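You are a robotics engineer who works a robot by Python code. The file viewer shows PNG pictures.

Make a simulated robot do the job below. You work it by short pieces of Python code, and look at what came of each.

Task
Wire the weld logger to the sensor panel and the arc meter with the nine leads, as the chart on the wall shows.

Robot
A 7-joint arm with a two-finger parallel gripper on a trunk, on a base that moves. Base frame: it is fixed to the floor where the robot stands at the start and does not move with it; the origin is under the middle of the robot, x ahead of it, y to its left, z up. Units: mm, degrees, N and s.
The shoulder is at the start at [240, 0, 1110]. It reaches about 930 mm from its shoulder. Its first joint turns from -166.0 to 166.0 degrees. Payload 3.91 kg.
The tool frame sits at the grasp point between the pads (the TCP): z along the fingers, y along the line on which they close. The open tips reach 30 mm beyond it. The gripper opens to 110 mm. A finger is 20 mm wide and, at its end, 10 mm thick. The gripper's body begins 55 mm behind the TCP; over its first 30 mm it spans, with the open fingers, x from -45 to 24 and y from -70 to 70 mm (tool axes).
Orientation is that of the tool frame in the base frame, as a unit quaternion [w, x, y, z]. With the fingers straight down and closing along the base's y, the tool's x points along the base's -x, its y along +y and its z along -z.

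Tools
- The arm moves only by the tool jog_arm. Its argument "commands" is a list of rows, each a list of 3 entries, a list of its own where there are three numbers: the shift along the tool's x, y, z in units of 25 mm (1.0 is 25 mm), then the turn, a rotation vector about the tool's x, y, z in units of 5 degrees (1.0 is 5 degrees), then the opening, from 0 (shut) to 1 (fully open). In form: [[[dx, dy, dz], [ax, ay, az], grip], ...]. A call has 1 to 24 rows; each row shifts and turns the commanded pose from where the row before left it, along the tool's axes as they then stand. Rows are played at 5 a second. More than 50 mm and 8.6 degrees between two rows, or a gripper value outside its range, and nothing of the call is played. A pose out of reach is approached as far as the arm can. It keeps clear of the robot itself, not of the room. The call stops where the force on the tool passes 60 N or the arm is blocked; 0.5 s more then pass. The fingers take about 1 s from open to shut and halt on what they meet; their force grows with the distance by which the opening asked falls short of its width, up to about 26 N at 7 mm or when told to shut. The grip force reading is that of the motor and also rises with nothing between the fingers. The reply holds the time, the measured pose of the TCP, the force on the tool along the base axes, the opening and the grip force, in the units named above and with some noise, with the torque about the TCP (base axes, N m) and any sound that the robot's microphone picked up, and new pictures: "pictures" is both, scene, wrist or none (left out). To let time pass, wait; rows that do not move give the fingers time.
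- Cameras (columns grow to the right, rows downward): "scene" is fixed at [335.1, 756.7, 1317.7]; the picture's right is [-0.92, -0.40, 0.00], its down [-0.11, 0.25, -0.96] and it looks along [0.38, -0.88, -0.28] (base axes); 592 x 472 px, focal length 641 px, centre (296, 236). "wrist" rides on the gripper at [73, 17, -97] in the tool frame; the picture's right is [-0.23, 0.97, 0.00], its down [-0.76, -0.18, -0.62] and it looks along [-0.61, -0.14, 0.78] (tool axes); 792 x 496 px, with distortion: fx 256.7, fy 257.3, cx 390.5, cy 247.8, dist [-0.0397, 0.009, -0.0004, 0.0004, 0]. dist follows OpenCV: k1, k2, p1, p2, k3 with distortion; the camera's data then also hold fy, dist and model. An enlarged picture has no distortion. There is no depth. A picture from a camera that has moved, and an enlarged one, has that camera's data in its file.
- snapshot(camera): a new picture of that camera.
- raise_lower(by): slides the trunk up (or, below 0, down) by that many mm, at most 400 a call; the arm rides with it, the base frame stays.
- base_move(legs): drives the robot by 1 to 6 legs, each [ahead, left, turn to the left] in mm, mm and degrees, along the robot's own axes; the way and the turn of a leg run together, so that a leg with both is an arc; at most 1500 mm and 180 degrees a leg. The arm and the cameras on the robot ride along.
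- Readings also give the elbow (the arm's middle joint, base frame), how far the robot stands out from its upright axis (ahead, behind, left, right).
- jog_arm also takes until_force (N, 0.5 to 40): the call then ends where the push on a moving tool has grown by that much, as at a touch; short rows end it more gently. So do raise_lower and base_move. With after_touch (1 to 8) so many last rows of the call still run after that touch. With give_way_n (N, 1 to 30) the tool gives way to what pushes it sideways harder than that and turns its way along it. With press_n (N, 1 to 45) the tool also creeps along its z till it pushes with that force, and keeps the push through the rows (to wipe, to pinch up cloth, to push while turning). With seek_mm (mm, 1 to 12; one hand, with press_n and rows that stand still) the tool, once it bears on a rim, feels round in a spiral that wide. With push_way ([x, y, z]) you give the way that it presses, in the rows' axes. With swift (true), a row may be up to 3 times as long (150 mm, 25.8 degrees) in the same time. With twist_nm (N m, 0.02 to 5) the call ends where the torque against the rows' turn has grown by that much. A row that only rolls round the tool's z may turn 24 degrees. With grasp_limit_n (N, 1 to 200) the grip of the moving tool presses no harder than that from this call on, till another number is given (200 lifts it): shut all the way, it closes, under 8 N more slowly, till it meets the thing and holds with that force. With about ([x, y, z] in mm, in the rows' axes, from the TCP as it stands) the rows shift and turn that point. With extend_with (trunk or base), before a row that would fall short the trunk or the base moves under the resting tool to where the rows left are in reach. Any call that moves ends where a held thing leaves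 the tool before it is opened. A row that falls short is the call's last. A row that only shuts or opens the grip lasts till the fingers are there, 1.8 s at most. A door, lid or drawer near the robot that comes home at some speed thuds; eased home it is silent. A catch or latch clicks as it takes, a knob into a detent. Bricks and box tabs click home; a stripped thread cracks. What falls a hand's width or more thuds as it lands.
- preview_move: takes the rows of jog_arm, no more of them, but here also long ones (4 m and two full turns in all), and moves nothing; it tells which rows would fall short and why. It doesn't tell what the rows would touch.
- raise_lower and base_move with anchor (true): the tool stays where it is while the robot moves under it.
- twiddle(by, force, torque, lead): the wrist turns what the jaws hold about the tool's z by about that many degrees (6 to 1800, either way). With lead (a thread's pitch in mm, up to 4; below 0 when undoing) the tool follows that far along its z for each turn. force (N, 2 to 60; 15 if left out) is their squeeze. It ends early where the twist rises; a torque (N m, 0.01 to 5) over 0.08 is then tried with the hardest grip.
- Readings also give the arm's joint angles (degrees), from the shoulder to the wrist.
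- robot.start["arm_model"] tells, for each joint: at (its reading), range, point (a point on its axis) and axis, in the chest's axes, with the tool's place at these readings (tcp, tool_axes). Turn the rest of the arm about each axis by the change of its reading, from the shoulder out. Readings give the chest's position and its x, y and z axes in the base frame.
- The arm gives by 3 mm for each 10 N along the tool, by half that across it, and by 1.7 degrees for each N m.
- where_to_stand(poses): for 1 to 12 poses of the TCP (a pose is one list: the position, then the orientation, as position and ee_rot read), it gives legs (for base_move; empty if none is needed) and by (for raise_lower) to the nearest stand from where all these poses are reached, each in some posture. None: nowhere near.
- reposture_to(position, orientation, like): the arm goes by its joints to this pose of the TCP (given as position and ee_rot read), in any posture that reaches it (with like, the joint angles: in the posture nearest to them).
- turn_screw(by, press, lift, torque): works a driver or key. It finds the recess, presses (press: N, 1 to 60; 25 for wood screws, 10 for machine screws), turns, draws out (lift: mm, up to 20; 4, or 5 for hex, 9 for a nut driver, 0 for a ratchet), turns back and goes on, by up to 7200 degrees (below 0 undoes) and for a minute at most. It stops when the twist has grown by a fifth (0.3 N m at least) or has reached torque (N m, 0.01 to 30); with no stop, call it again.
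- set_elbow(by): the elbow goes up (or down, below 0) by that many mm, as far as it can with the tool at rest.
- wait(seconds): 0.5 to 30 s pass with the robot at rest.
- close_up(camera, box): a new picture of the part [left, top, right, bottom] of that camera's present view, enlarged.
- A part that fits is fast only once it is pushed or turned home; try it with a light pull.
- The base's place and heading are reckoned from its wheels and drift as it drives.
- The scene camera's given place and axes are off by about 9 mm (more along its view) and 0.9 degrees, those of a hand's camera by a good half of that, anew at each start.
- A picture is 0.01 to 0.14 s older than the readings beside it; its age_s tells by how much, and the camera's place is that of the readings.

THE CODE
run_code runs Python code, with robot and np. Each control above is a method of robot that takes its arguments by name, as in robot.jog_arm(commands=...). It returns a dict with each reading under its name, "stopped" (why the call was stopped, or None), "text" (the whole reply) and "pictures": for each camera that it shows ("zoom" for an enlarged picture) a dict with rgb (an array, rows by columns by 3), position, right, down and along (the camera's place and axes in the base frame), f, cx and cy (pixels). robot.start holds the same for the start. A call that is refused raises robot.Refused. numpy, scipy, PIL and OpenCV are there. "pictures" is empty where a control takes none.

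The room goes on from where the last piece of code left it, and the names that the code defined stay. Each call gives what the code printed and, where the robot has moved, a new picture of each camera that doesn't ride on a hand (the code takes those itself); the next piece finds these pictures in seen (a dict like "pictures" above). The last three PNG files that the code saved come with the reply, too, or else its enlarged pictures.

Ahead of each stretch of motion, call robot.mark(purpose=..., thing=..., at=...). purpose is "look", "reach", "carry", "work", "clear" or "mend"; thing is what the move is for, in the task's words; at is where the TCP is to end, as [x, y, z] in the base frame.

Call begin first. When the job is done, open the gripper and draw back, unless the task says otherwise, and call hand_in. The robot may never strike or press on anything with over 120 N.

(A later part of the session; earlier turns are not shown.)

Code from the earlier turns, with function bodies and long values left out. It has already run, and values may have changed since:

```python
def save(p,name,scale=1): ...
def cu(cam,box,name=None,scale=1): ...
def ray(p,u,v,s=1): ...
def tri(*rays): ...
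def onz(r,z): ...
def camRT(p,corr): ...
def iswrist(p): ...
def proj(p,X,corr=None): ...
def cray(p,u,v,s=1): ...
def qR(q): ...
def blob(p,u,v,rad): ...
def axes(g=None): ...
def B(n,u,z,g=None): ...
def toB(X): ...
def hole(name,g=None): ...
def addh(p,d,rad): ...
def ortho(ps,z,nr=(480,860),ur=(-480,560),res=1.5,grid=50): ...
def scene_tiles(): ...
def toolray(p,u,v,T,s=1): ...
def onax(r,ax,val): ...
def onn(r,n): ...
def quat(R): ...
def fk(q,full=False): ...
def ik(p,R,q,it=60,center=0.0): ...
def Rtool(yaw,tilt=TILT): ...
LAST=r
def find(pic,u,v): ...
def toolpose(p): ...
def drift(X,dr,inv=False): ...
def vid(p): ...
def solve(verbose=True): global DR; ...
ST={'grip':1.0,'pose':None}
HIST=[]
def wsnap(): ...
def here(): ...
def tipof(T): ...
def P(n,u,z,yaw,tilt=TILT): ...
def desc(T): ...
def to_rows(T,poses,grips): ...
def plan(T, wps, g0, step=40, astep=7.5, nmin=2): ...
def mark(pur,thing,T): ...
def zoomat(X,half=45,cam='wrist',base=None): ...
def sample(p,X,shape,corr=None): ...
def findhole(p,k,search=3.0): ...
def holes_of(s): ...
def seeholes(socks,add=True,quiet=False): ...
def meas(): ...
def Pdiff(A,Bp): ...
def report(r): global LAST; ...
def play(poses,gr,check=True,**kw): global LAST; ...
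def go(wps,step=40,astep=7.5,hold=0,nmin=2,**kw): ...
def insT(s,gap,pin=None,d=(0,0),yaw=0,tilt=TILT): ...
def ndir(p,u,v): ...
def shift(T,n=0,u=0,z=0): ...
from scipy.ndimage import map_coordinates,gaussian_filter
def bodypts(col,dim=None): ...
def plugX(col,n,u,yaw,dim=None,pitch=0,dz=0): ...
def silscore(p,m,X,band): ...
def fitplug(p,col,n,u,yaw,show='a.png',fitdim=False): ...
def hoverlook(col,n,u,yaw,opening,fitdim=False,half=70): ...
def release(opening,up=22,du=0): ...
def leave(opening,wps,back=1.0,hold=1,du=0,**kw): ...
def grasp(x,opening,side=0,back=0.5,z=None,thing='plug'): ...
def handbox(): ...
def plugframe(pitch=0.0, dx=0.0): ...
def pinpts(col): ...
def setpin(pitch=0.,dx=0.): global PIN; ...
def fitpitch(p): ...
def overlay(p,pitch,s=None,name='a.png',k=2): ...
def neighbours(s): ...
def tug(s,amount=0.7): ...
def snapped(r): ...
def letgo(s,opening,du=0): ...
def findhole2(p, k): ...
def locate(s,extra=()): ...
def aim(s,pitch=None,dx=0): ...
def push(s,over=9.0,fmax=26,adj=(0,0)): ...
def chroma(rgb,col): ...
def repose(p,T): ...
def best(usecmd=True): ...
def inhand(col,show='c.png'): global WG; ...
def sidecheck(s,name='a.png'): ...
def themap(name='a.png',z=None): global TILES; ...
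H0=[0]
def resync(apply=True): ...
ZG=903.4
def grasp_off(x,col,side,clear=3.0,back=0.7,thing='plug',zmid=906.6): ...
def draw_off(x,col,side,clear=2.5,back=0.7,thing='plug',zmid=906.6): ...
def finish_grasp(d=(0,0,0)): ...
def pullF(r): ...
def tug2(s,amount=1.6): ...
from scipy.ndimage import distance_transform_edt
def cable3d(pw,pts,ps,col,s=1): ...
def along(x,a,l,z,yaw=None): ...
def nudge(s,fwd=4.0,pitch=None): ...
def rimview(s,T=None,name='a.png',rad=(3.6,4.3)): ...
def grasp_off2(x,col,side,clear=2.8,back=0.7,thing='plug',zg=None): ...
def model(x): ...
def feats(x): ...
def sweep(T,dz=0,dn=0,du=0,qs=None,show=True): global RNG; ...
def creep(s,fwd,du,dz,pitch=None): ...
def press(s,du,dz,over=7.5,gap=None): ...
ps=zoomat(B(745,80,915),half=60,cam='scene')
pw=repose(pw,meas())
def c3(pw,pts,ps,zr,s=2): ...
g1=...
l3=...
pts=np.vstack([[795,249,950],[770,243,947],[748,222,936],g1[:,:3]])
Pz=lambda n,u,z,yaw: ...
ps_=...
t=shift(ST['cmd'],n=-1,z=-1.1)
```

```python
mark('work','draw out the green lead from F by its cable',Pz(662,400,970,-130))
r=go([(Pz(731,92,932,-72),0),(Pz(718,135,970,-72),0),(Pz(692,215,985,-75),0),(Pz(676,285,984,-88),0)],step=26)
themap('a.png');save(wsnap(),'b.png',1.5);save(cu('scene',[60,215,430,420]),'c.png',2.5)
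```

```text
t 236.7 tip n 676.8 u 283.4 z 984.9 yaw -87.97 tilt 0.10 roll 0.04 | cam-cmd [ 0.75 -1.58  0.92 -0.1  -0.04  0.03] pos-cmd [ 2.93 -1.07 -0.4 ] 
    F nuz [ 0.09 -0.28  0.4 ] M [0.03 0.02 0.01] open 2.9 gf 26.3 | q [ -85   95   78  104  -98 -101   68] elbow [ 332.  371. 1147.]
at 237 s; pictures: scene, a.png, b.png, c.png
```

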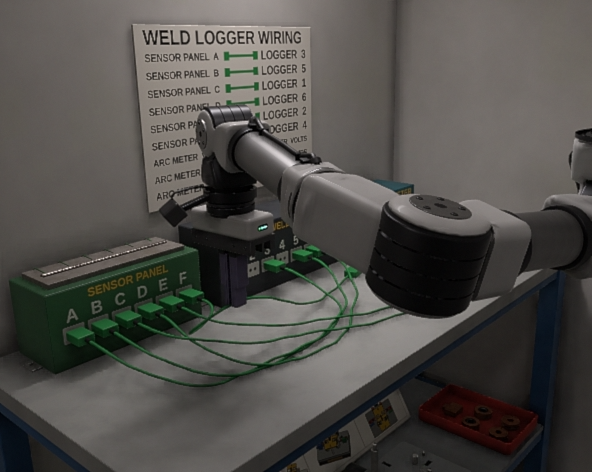

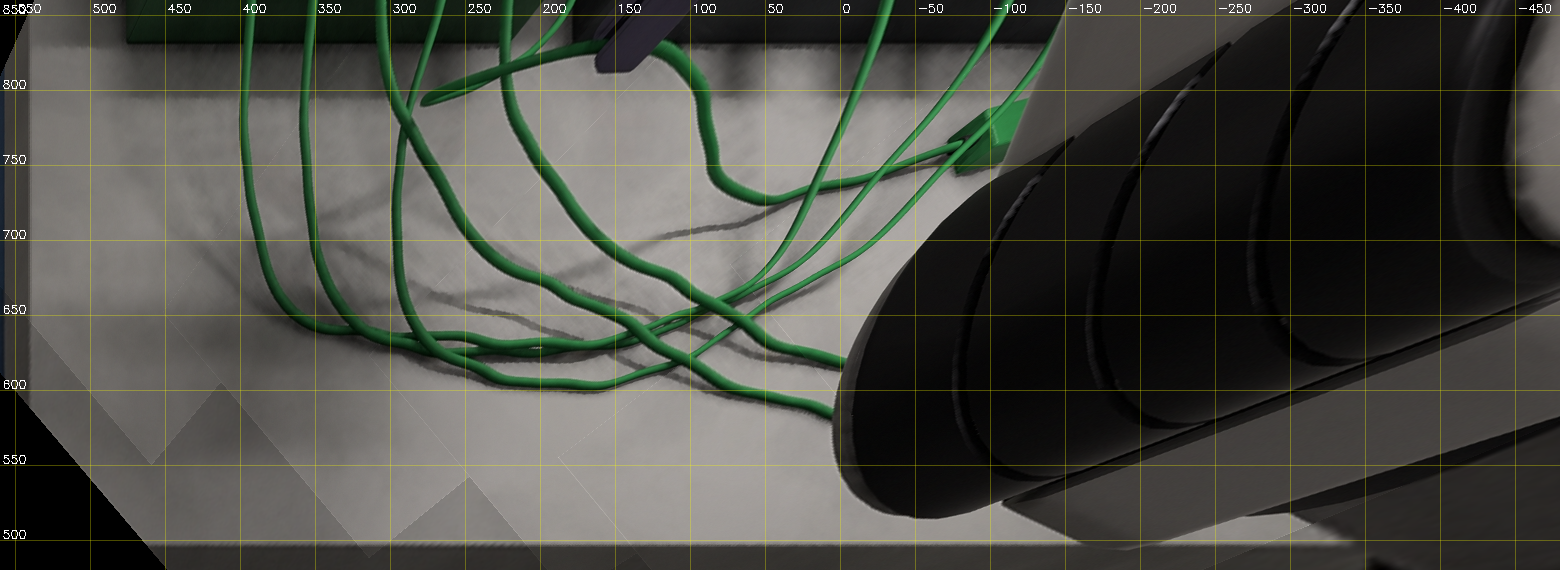

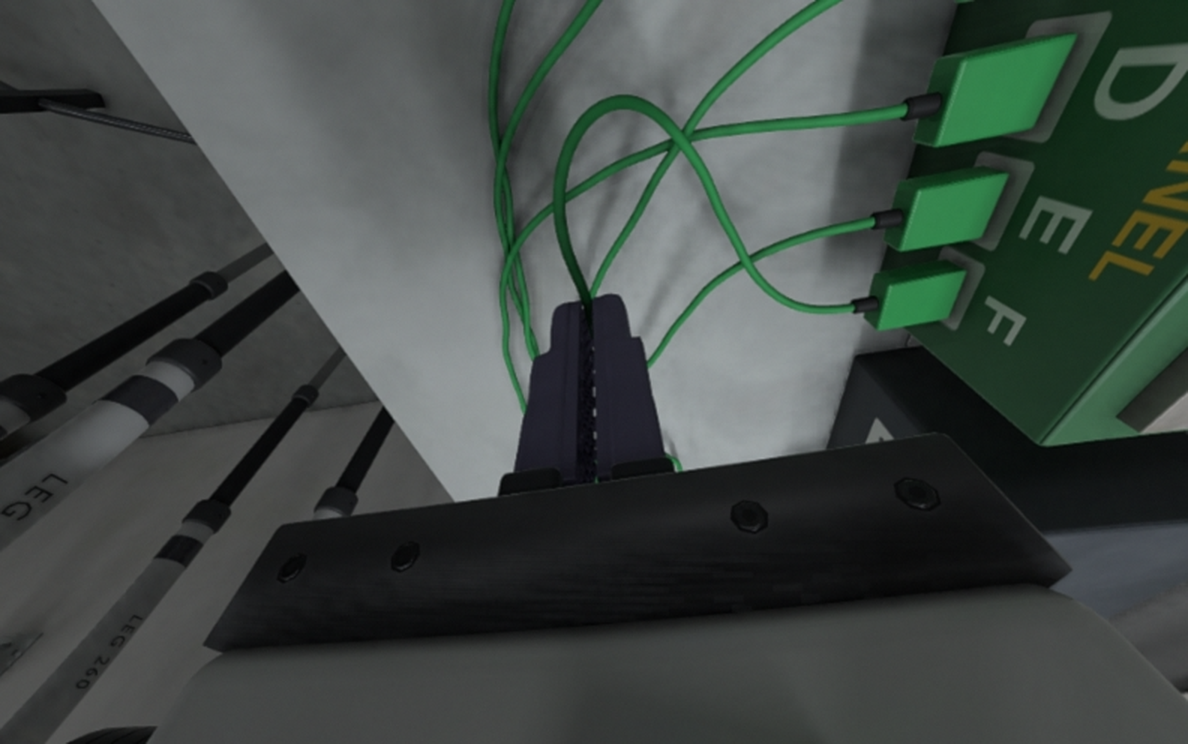

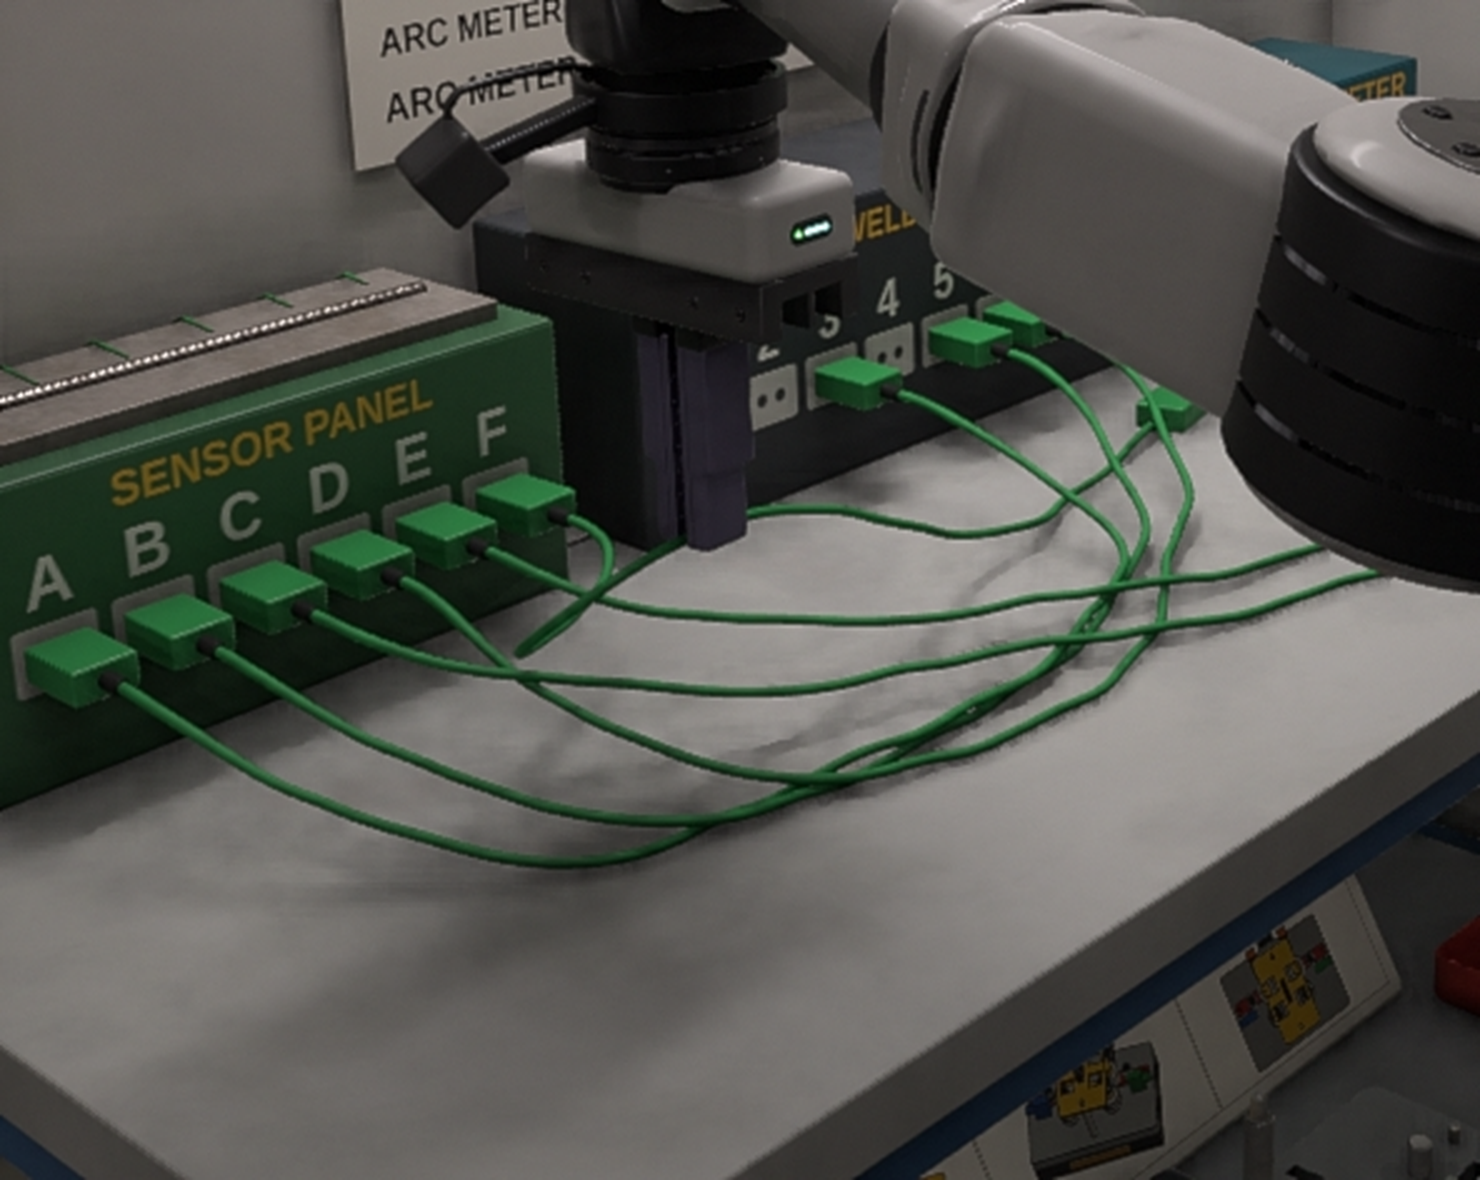

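```python
r=go([(Pz(680,340,982,-105),0),(Pz(688,395,976,-128),0)],step=26)
xs=fitplug(zoomat(B(748,10,906),half=28,cam='scene'),'green',748,12,-78,show='b.png');themap('a.png');save(wsnap(),'c.png',1.5)
```

```text
t 238.5 tip n 687.7 u 397.6 z 976.1 yaw -128.16 tilt -0.23 roll -0.17 | cam-cmd [-0.29  2.63  0.06  0.29 -0.01 -0.16] pos-cmd [2.26 2.25 1.2 ] 
    F nuz [ 0.25  0.19 -0.4 ] M [-0.03  0.04  0.01] open 2.9 gf 25.8 | q [ -85   93   78   86  -92 -102  126] elbow [ 336.  371. 1135.]  
plug green [733.87  12.5  -72.73] score 0.59
at 239 s; pictures: scene, b.png, a.png, c.png
```

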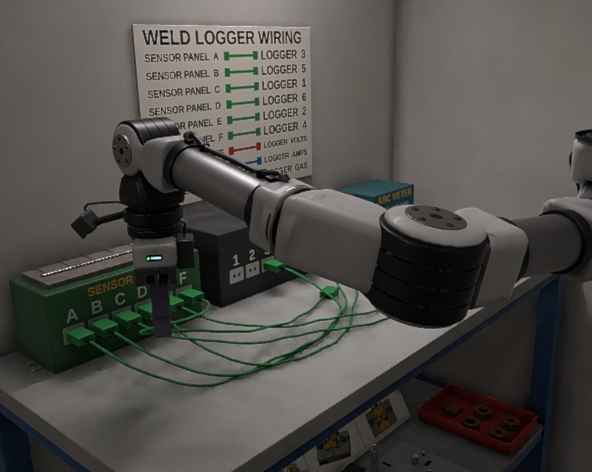

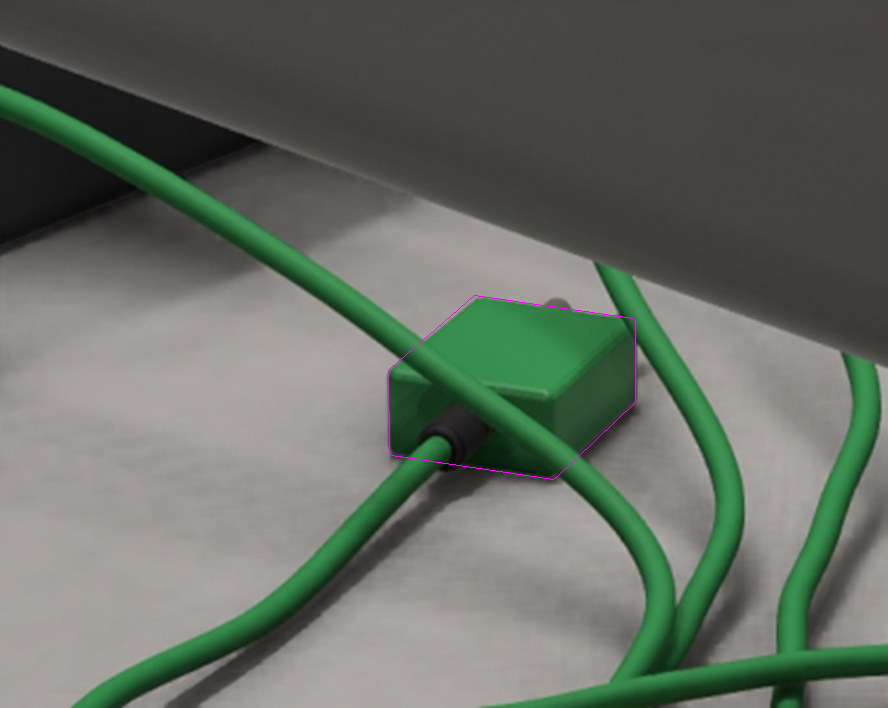

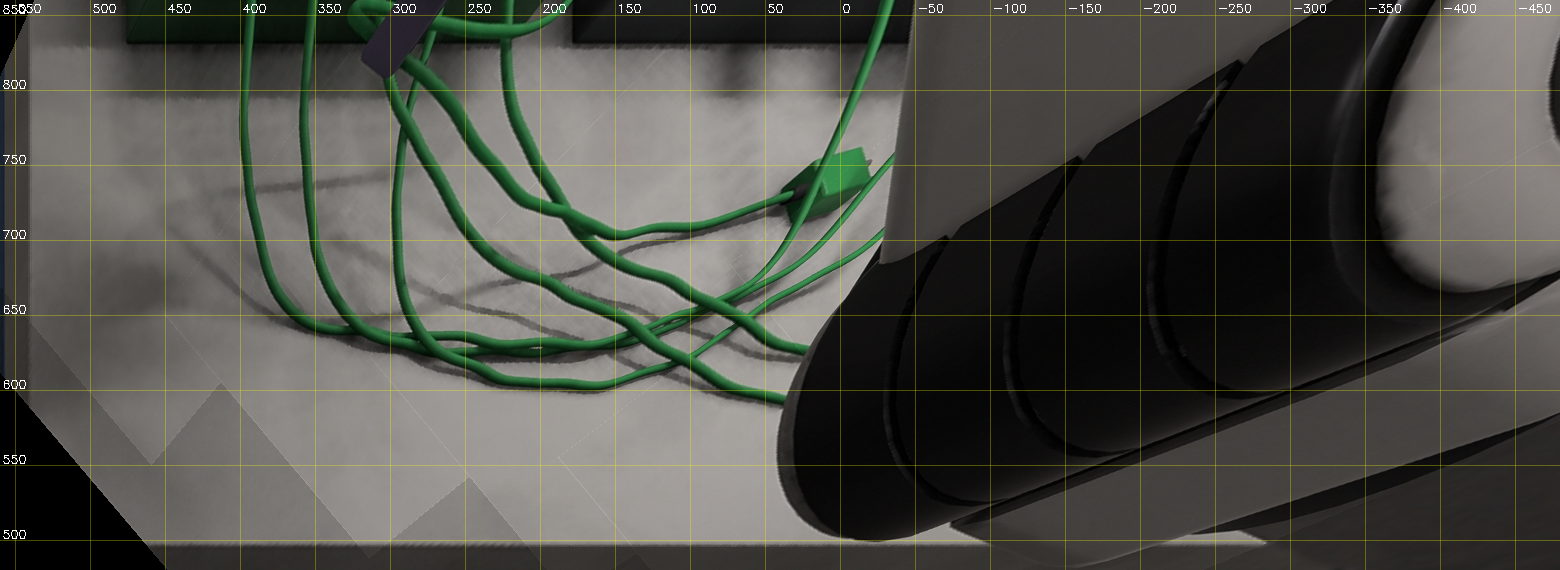

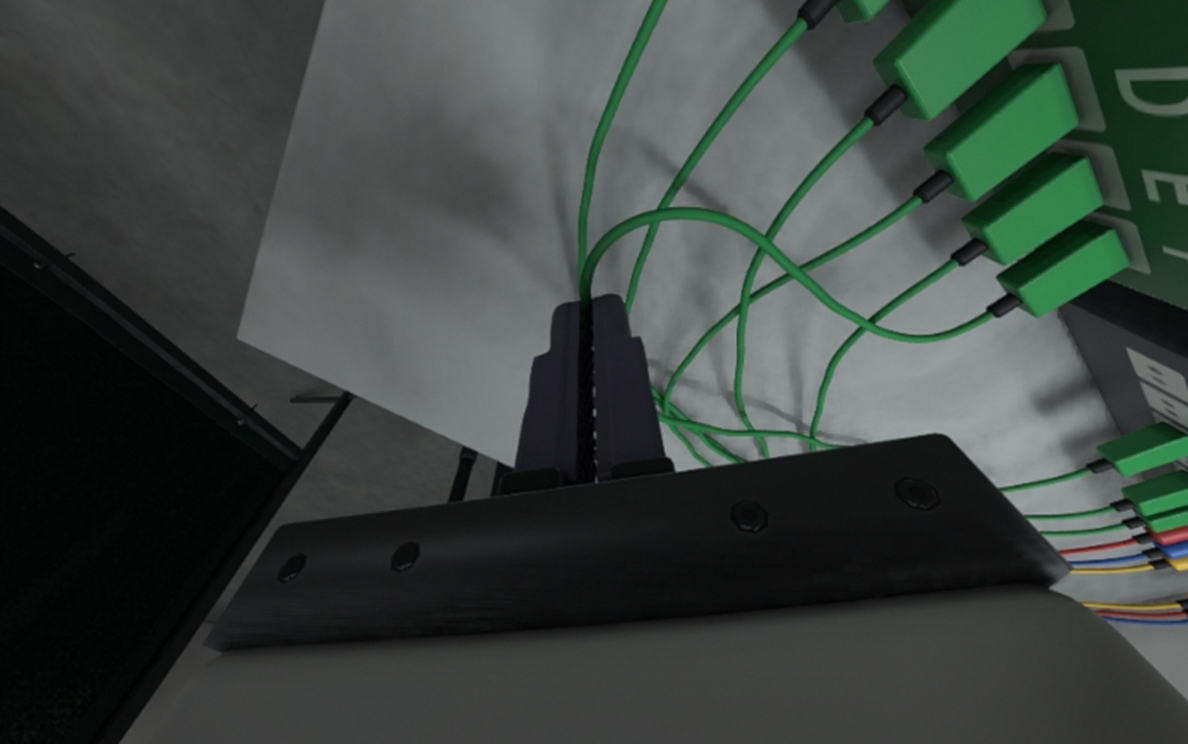

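```python
sc=[(800,222),(840,262),(880,315),(915,375),(950,430),(970,490),(962,545),(935,590)]
m=chroma(pw['rgb'],'green')>.45;dt=distance_transform_edt(~m)-distance_transform_edt(m)
for u_,v_ in sc:
    r_=cray(ps,u_,v_,2);zs=np.arange(901,955,1.);X=np.array([onz(r_,z) for z in zs]);uv=proj(pw,X);d=map_coordinates(dt,[uv[:,1]-.5,uv[:,0]-.5],order=1,mode='nearest')
    idx=[i for i in range(len(d)) if d[i]<0.5 and d[i]<=d[max(i-1,0)] and d[i]<=d[min(i+1,len(d)-1)]]
    print((u_,v_),[np.round(toB(X[i])).tolist()+[np.round(uv[i]*2).tolist()] for i in idx])
sc=[(590,300),(700,385),(770,440),(850,500),(895,560),(900,610)]
for u_,v_ in sc:
    r_=cray(ps,u_,v_,2);zs=np.arange(901,955,1.);X=np.array([onz(r_,z) for z in zs]);uv=proj(pw,X);d=map_coordinates(dt,[uv[:,1]-.5,uv[:,0]-.5],order=1,mode='nearest')
    idx=[i for i in range(len(d)) if d[i]<0.5 and d[i]<=d[max(i-1,0)] and d[i]<=d[min(i+1,len(d)-1)]]
    print('3:',(u_,v_),[np.round(toB(X[i])).tolist()+[np.round(uv[i]*2).tolist()] for i in idx])
```

```text
(800, 222) [[744.0, 10.0, 954.0, [812.0, 642.0]]]
(840, 262) [[751.0, -12.0, 937.0, [817.0, 641.0]], [742.0, -1.0, 942.0, [801.0, 634.0]]]
(880, 315) [[750.0, -25.0, 921.0, [808.0, 628.0]], [746.0, -20.0, 923.0, [802.0, 625.0]], [734.0, -5.0, 930.0, [781.0, 615.0]]]
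(915, 375) [[688.0, 41.0, 940.0, [672.0, 547.0]]]
(950, 430) [[685.0, 33.0, 926.0, [669.0, 535.0]], [650.0, 78.0, 948.0, [540.0, 465.0]]]
(970, 490) [[679.0, 34.0, 914.0, [660.0, 512.0]], [645.0, 77.0, 936.0, [540.0, 444.0]], [627.0, 101.0, 948.0, [442.0, 388.0]]]
(962, 545) [[669.0, 49.0, 909.0, [636.0, 472.0]], [645.0, 80.0, 925.0, [550.0, 419.0]], [624.0, 107.0, 939.0, [444.0, 353.0]]]
(935, 590) [[664.0, 65.0, 905.0, [625.0, 433.0]], [647.0, 87.0, 917.0, [561.0, 390.0]], [625.0, 115.0, 932.0, [451.0, 316.0]]]
3: (590, 300) []
3: (700, 385) [[730.0, 62.0, 934.0, [794.0, 504.0]], [725.0, 68.0, 937.0, [782.0, 495.0]]]
3: (770, 440) [[669.0, 111.0, 951.0, [593.0, 378.0]], [664.0, 117.0, 954.0, [567.0, 360.0]]]
3: (850, 500) [[679.0, 74.0, 924.0, [655.0, 445.0]], [673.0, 81.0, 928.0, [633.0, 430.0]], [668.0, 87.0, 931.0, [615.0, 418.0]], [656.0, 103.0, 939.0, [560.0, 381.0]], [637.0, 126.0, 951.0, [452.0, 306.0]]]
3: (895, 560) [[676.0, 63.0, 908.0, [655.0, 444.0]], [673.0, 67.0, 910.0, [645.0, 438.0]], [664.0, 78.0, 916.0, [615.0, 417.0]], [651.0, 95.0, 925.0, [562.0, 381.0]], [630.0, 121.0, 939.0, [451.0, 305.0]]]
3: (900, 610) [[656.0, 86.0, 910.0, [595.0, 385.0]], [649.0, 96.0, 915.0, [566.0, 364.0]], [627.0, 123.0, 930.0, [455.0, 285.0]]]
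at 239 s; pictures: none, as the robot has not moved
```

```python
r=go([(Pz(680,414.5,972,-133),0)],step=20,hold=1)
xs=fitplug(zoomat(B(730,28,906),half=28,cam='scene'),'green',729,29,-74,show=None)
mark('carry','slack of the green lead from F',Pz(628,368,930,-135))
r=go([(Pz(655,398,955,-135),0),(Pz(628,368,930,-135),0)],step=22)
xs=fitplug(zoomat(B(730,28,906),half=28,cam='scene'),'green',*xs,show='b.png');themap('a.png');save(wsnap(),'c.png',1.5)
```

```text
t 239.7 tip n 680.4 u 414.4 z 972.5 yaw -133.09 tilt -0.11 roll -0.14 | cam-cmd [ 0.45 -0.05  0.5   0.17  0.03 -0.09] pos-cmd [ 1.27  0.62 -1.1 ] 
    F nuz [ 0.06 -0.19  0.8 ] M [-0.01 -0.    0.  ] open 2.9 gf 26.2 | q [ -86   93   79   85  -92 -101  134] elbow [ 330.  373. 1137.]  
plug green [728.96  29.67 -72.8 ] score 0.64
t 241.1 tip n 627.4 u 368.0 z 930.5 yaw -134.71 tilt -0.24 roll -0.17 | cam-cmd [-0.59  0.01  0.54  0.29 -0.05  0.29] pos-cmd [ 1.49 -1.1   0.6 ] 
    F nuz [-0.35 -0.22 -0.4 ] M [-0.02  0.03  0.02] open 2.9 gf 25.6 | q [-95  88  81 103 -90 -99 127] elbow [ 274.  378. 1104.]  
plug green [729.78  36.5  -49.62] score 0.09
at 241 s; pictures: scene, b.png, a.png, c.png
```

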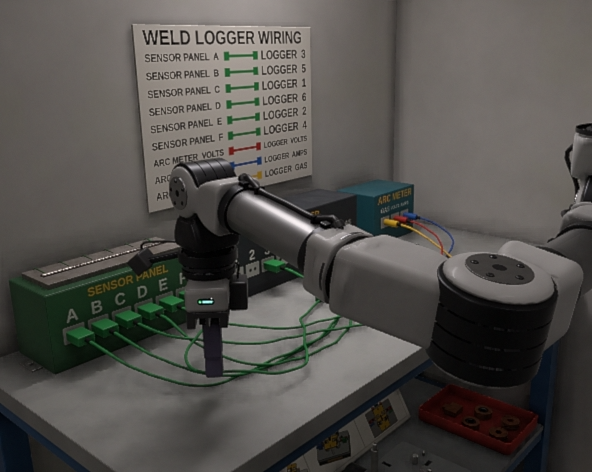

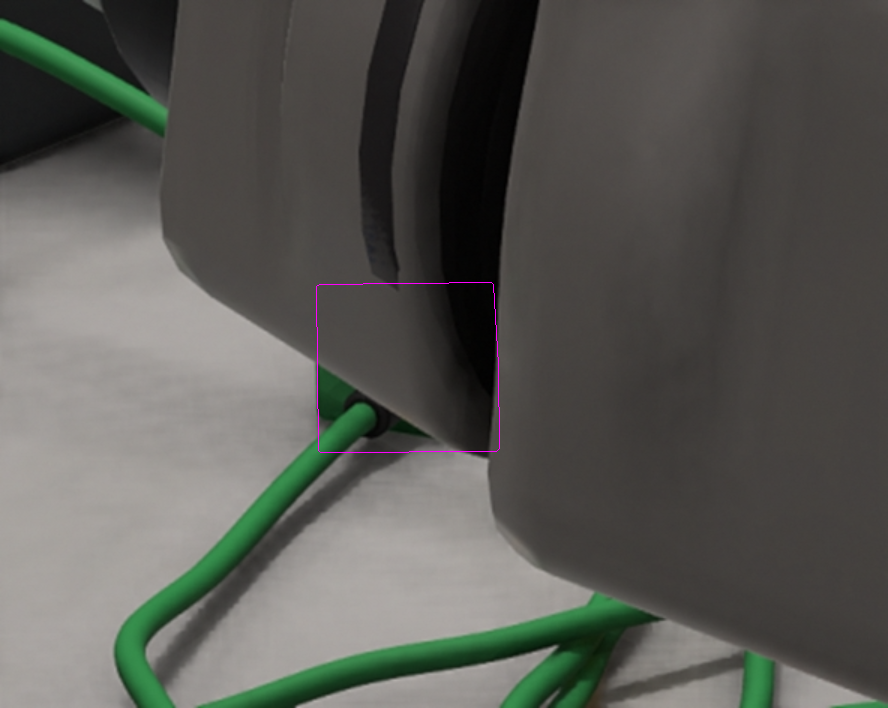

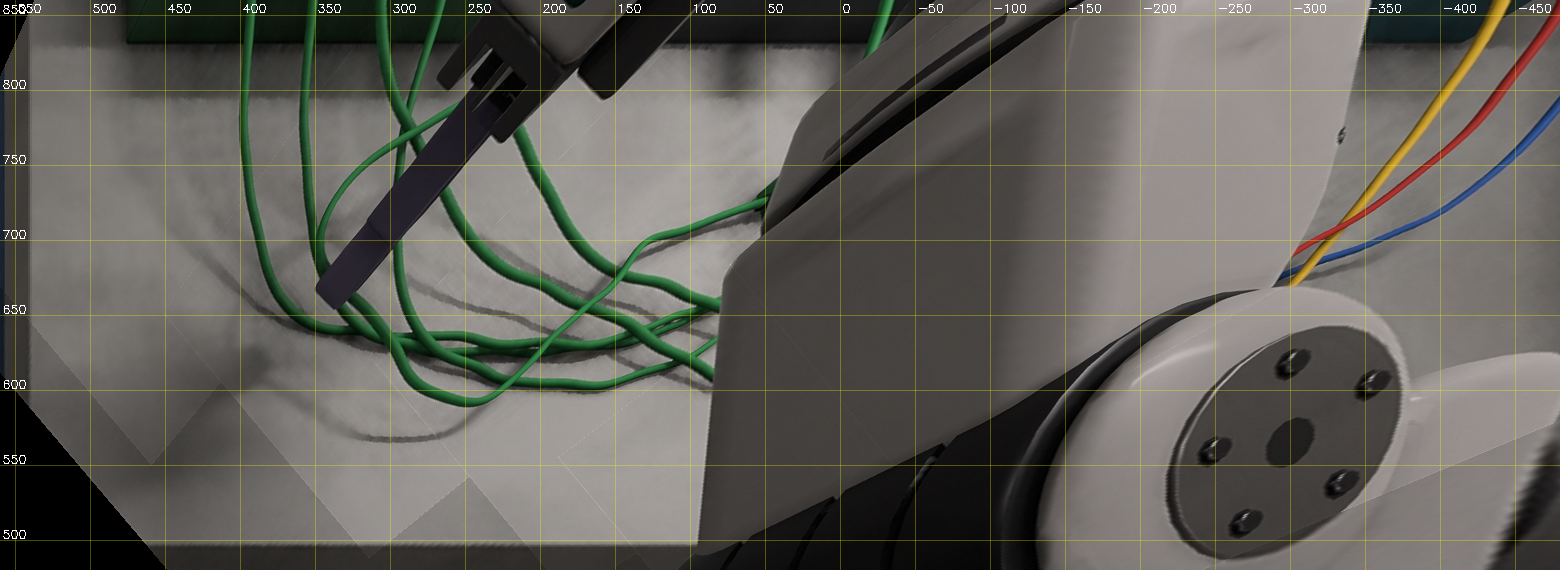

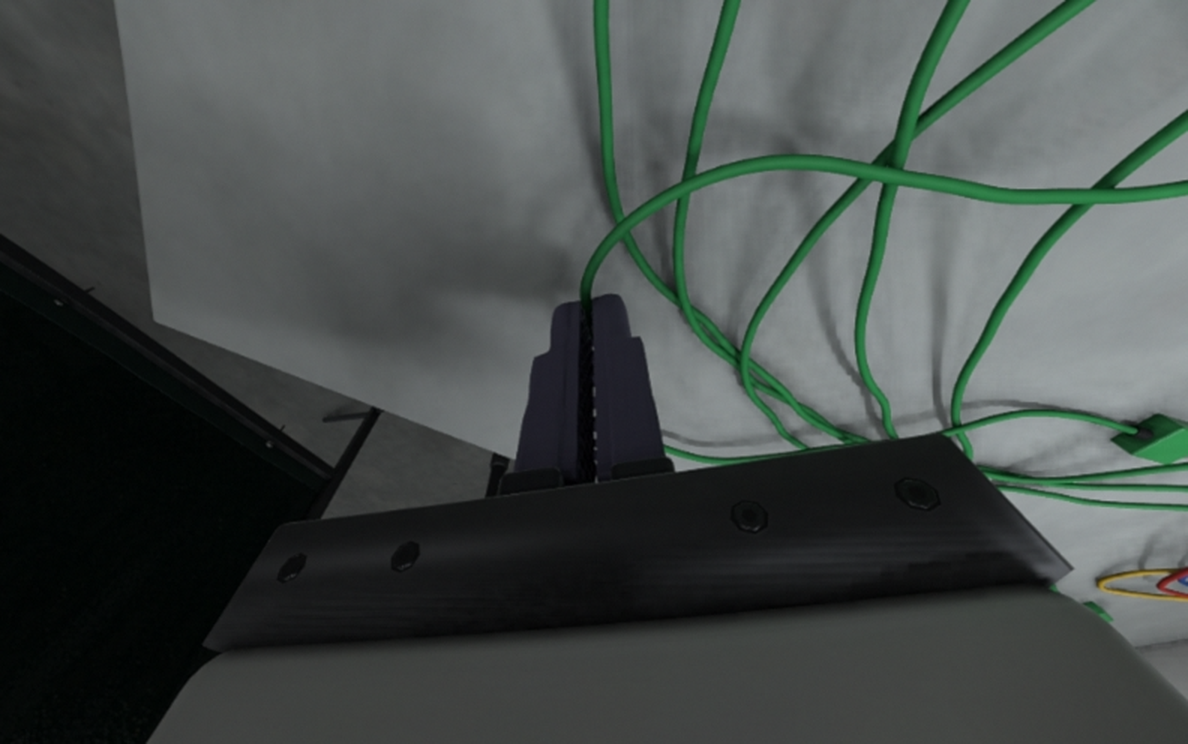

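```python
c=ST['cmd'];mark('clear',ST['thing'],shift(c,z=35))
r=play([c,shift(c,z=8)],[12/110,16/110])
ST['thing']='green lead from F, right plug';mark('reach',ST['thing'],P(729,30,ZG,-73))
r=go([(P(636,352,972,-130,2),20),(P(690,170,988,-96,8),28),(P(724,52,972,-76),31),(P(728,33,952,-73),31)],hold=1,step=45)
x=hoverlook('green',729,30,-73,31,half=95);themap('b.png')
```

```text
t 242.5 tip n 627.9 u 369.7 z 938.3 yaw -134.86 tilt -0.18 roll -0.17 | cam-cmd [-0.06  1.7   0.32  0.25 -0.01  0.14] pos-cmd [2.   0.54 0.  ] 
    F nuz [-0.32 -0.31  0.9 ] M [ 0.   -0.01 -0.02] open 15.8 gf 0.0 | q [ -95   88   80  102  -90 -100  128] elbow [ 273.  375. 1108.]  
t 245.0 tip n 727.5 u 31.0 z 953.7 yaw -73.09 tilt 11.78 roll -0.03 | cam-cmd [-0.52 -2.03  1.72  0.2   0.09 -0.09] pos-cmd [ 1.84 -3.85  1.84] 
    F nuz [0.57 0.5  0.2 ] M [-0.01  0.03 -0.02] open 30.7 gf 0.1 | q [ -65   98   84  113 -105  -82   24] elbow [ 453.  323. 1165.]  
plug green [726.89  29.7  -74.85] score 0.61
at 245 s; pictures: scene, a.png, b.png
```

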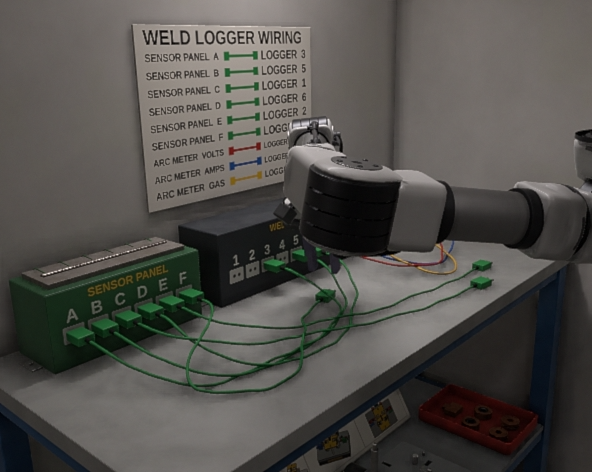

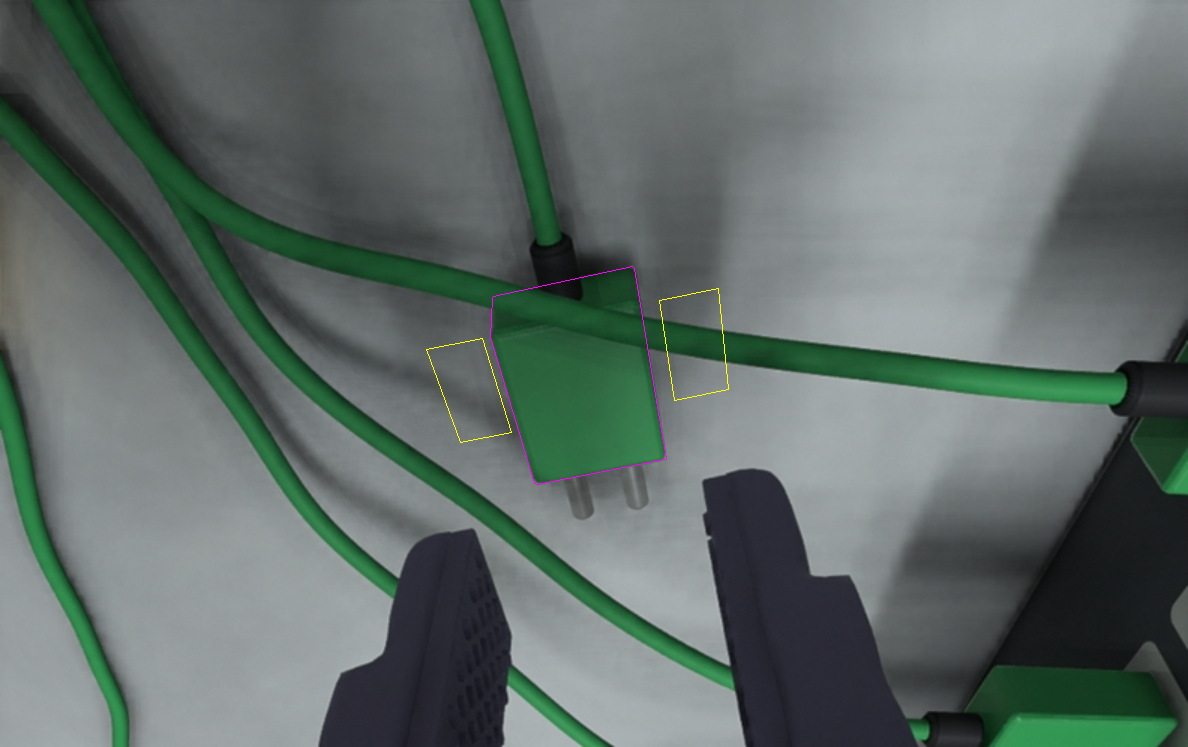

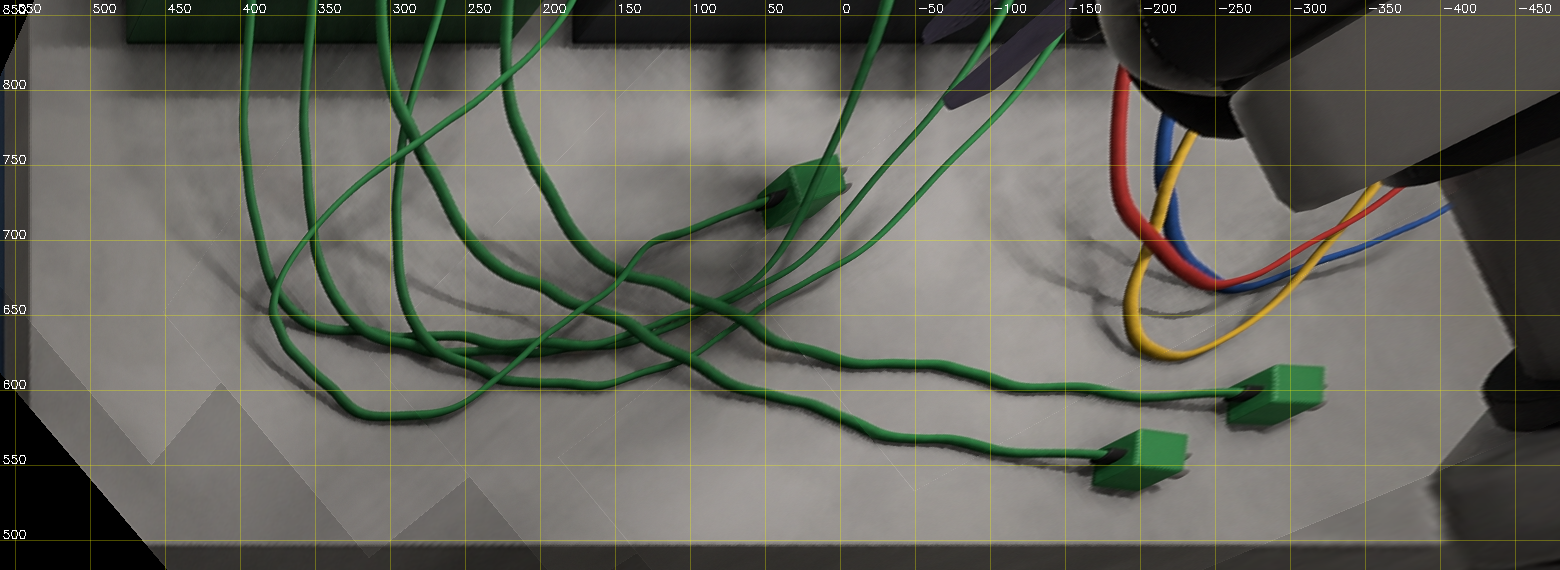

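```python
pw=zoomat(B(729,30,906),half=95);ps=zoomat(B(740,30,920),half=50,cam='scene')
l3=c3(pw,[(250,232),(350,262),(480,292),(600,322),(750,352),(900,372),(1050,388)],ps,[(903,920),(908,928),(915,935),(925,942),(932,948),(938,952),(942,955)],s=1.5)
l5=c3(pw,[(230,285),(300,378),(400,452),(500,525),(600,605),(700,670)],ps,[(902,914),(904,920),(910,926),(915,932),(922,940),(928,946)],s=1.5)
t=np.radians(x[2]);Rm=np.array([[np.cos(t),np.sin(t)],[-np.sin(t),np.cos(t)]])
for L in (l3,l5):
    al=(L[:,:2]-x[:2])@Rm.T;print(np.round(np.c_[L,al[:,0]+(L[:,2]-903.4)*np.tan(np.radians(12)),al[:,1]],1))
```

```text
[[675.7  56.6 912.   -3.1 -37.5 -42.4]
 [692.2  60.4 927.  -22.3 -33.7 -25.4]
 [709.6  54.4 922.5 -21.8 -24.3 -10.2]
 [726.4  56.4 933.   -4.9 -19.6   6.5]
 [746.6  56.3 939.   -5.4 -13.   25.9]
 [765.5  57.8 945.   -6.9  -8.2  44.6]
 [784.4  58.7 949.   -6.8  -3.2  63.1]]
[[670.5  47.2 910.   -5.2 -30.2 -49.8]
 [680.8  36.6 918.5  -4.9 -15.5 -42.7]
 [696.3  27.6 925.   -4.3  -1.4 -30.1]
 [712.6  18.1 931.5  -4.2  13.4 -16.8]
 [730.1   6.  938.   -3.   31.1  -3.1]
 [750.   -8.9 940.   -1.1  51.   12.2]]
at 245 s; pictures: 1124_zoom.png, 1125_zoom.png
```

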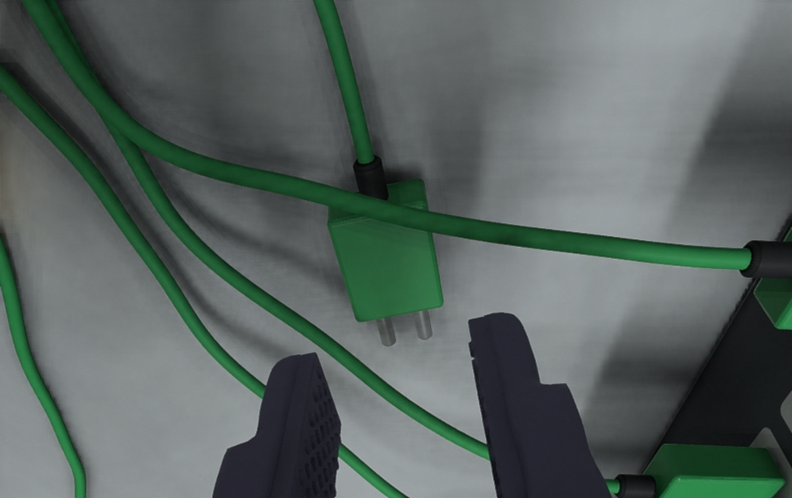

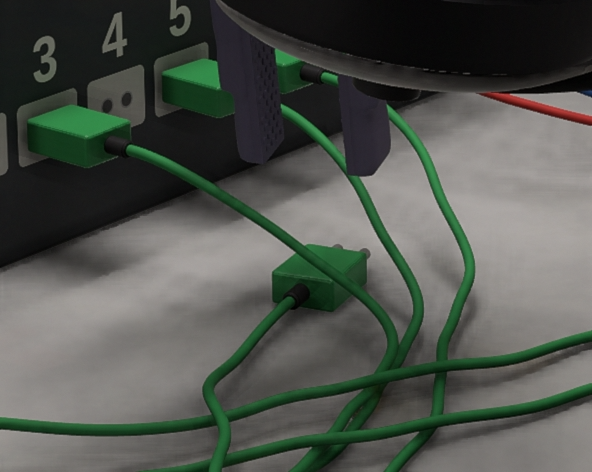

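```python
def rel():
    d=Pdiff(here(),ST['cmd']);dz=(d[2]+Pdiff((np.array(LAST['position']),qR(LAST['ee_rot'])),ST['cmd'])[2])/2
    ST['cmd']=shift(ST['cmd'],d[0],d[1],dz);HIST[-1]['cmd']=ST['cmd'];H0[0]=len(HIST)-1;print('shifted',d[:2],dz)
rel()
tg=along(x,-1,0,ZG);mark('reach',ST['thing'],tg)
ps_=[along(x,a,0,z) for a,z in((-4,946),(-8,934),(-10.5,922),(-9,912),(-4,906),(-1.5,904))]+[tg,tg]
r=play(ps_,[31/110]*7+[0]);inhand('green');save(wsnap(),'b.png',1.5)
```

```text
shifted [-0.52 -2.03] 1.7792648998987488
t 247.3 tip n 729.7 u 31.7 z 902.8 yaw -74.72 tilt 11.89 roll -0.11 | cam-cmd [ 3.03  1.01 -0.56  0.08  0.13  0.13] pos-cmd [ 2.92  1.42 -0.28] 
    F nuz [-0.13 -0.57  0.7 ] M [-0.03 -0.02  0.  ] open 23.9 gf 26.0 | q [ -65   94   90  114 -100  -78   26] elbow [ 454.  327. 1136.]  
in hand [ 2.9  -0.11] score 0.51 centre [-3.46 -0.11 27.62] pin [-33.34  -0.11  33.97]
at 247 s; pictures: scene, c.png, b.png
```

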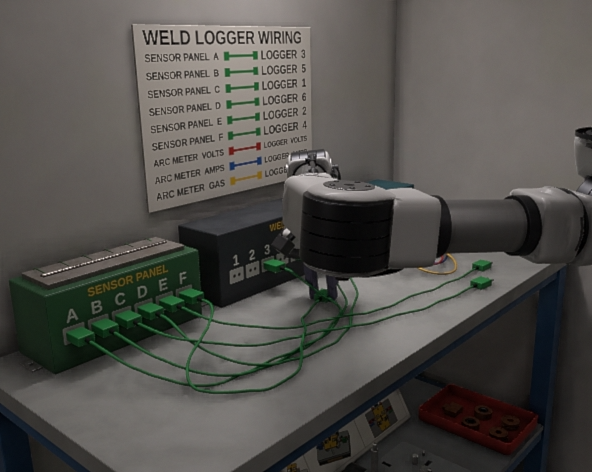

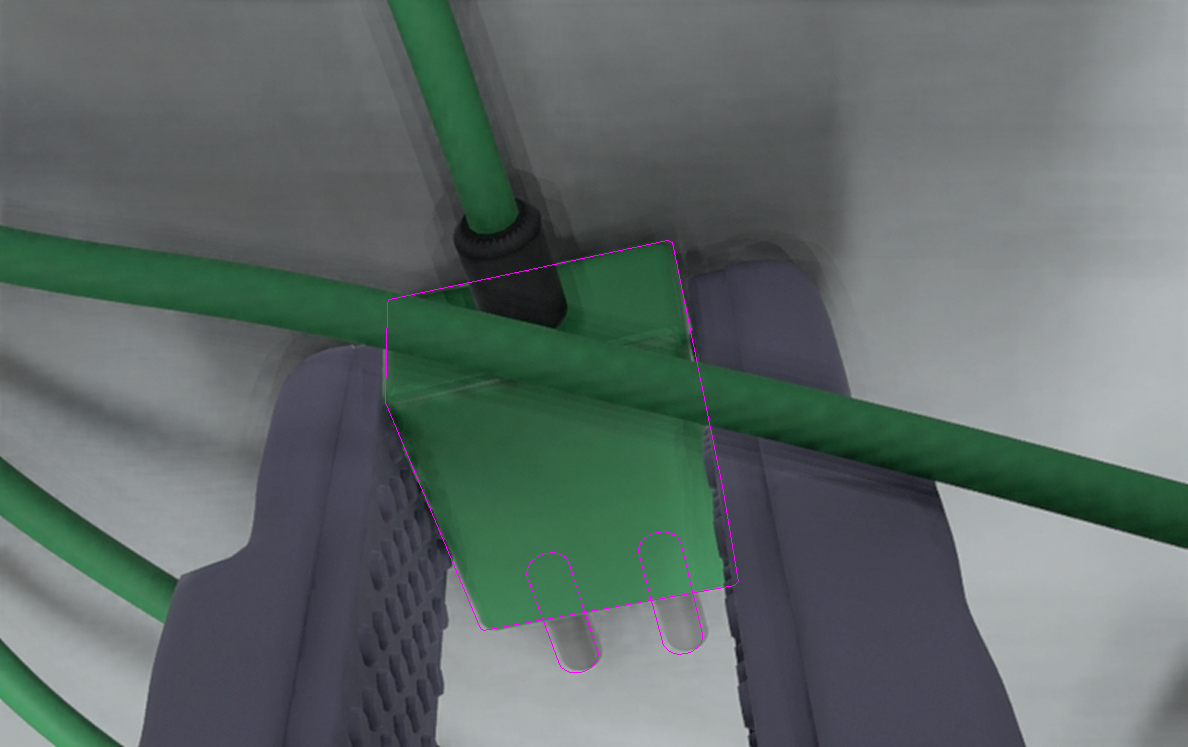

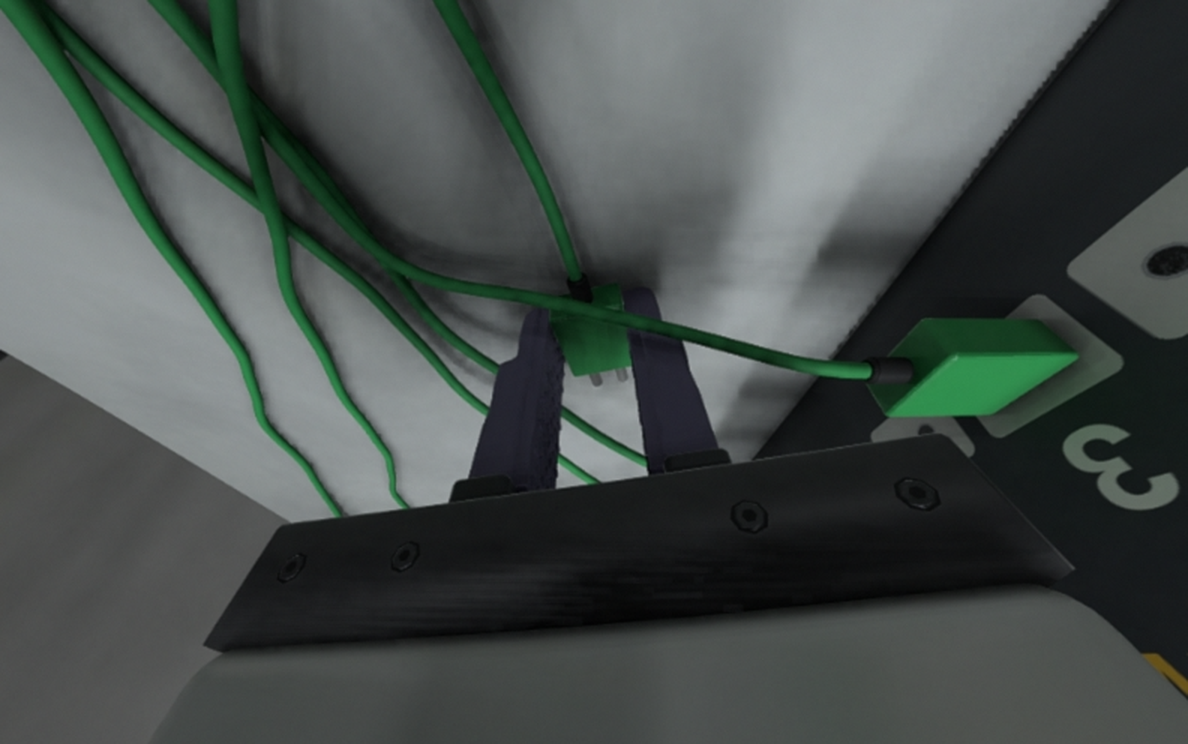

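```python
H0[0]=len(HIST)-2;resync()
tg=insT('4',11);mark('carry',ST['thing']+' to logger 4',tg)
r=go([(P(732,30,909,-69),0),(P(742,26,913,-38),0),(P(752,23,920,-9),0),(P(770,22,940,0),0),(tg,0)],hold=1,step=22,astep=7)
themap('b.png');e=aim('4');sidecheck('4','c.png')
```

```text
offset [ 2.03  0.05 -0.18] [0.14 0.07 0.02] n 2 rms 0.6561124552930483
t 250.3 tip n 792.4 u 23.8 z 947.9 yaw 0.00 tilt 12.02 roll -0.04 | cam-cmd [ 0.37  1.95  0.96 -0.04 -0.02  0.  ] pos-cmd [2.23 2.34 2.18] 
    F nuz [ 0.38  0.76 -0.2 ] M [0.02 0.01 0.03] open 23.8 gf 26.5 | q [-56 106  91 108 -95 -77 -53] elbow [ 496.  283. 1201.]  
pitch [(-0.5, 0.26), (2.5, 0.131), (10.5, 0.106)] -> -0.5 | holes ['1l', '1r', '2l', '2r', '4l', '4r'] rms 0.03 loc-cam [ 1.7   0.52  0.49  0.   -0.03 -0.01] loc-cmd [ 2.06  2.47  1.45 -0.04 -0.05 -0.01] 
 gap,du,dz [ 8.96 -2.47 -1.21]
px/mm 13.038777241469122
at 250 s; pictures: scene, b.png, a.png, c.png
```

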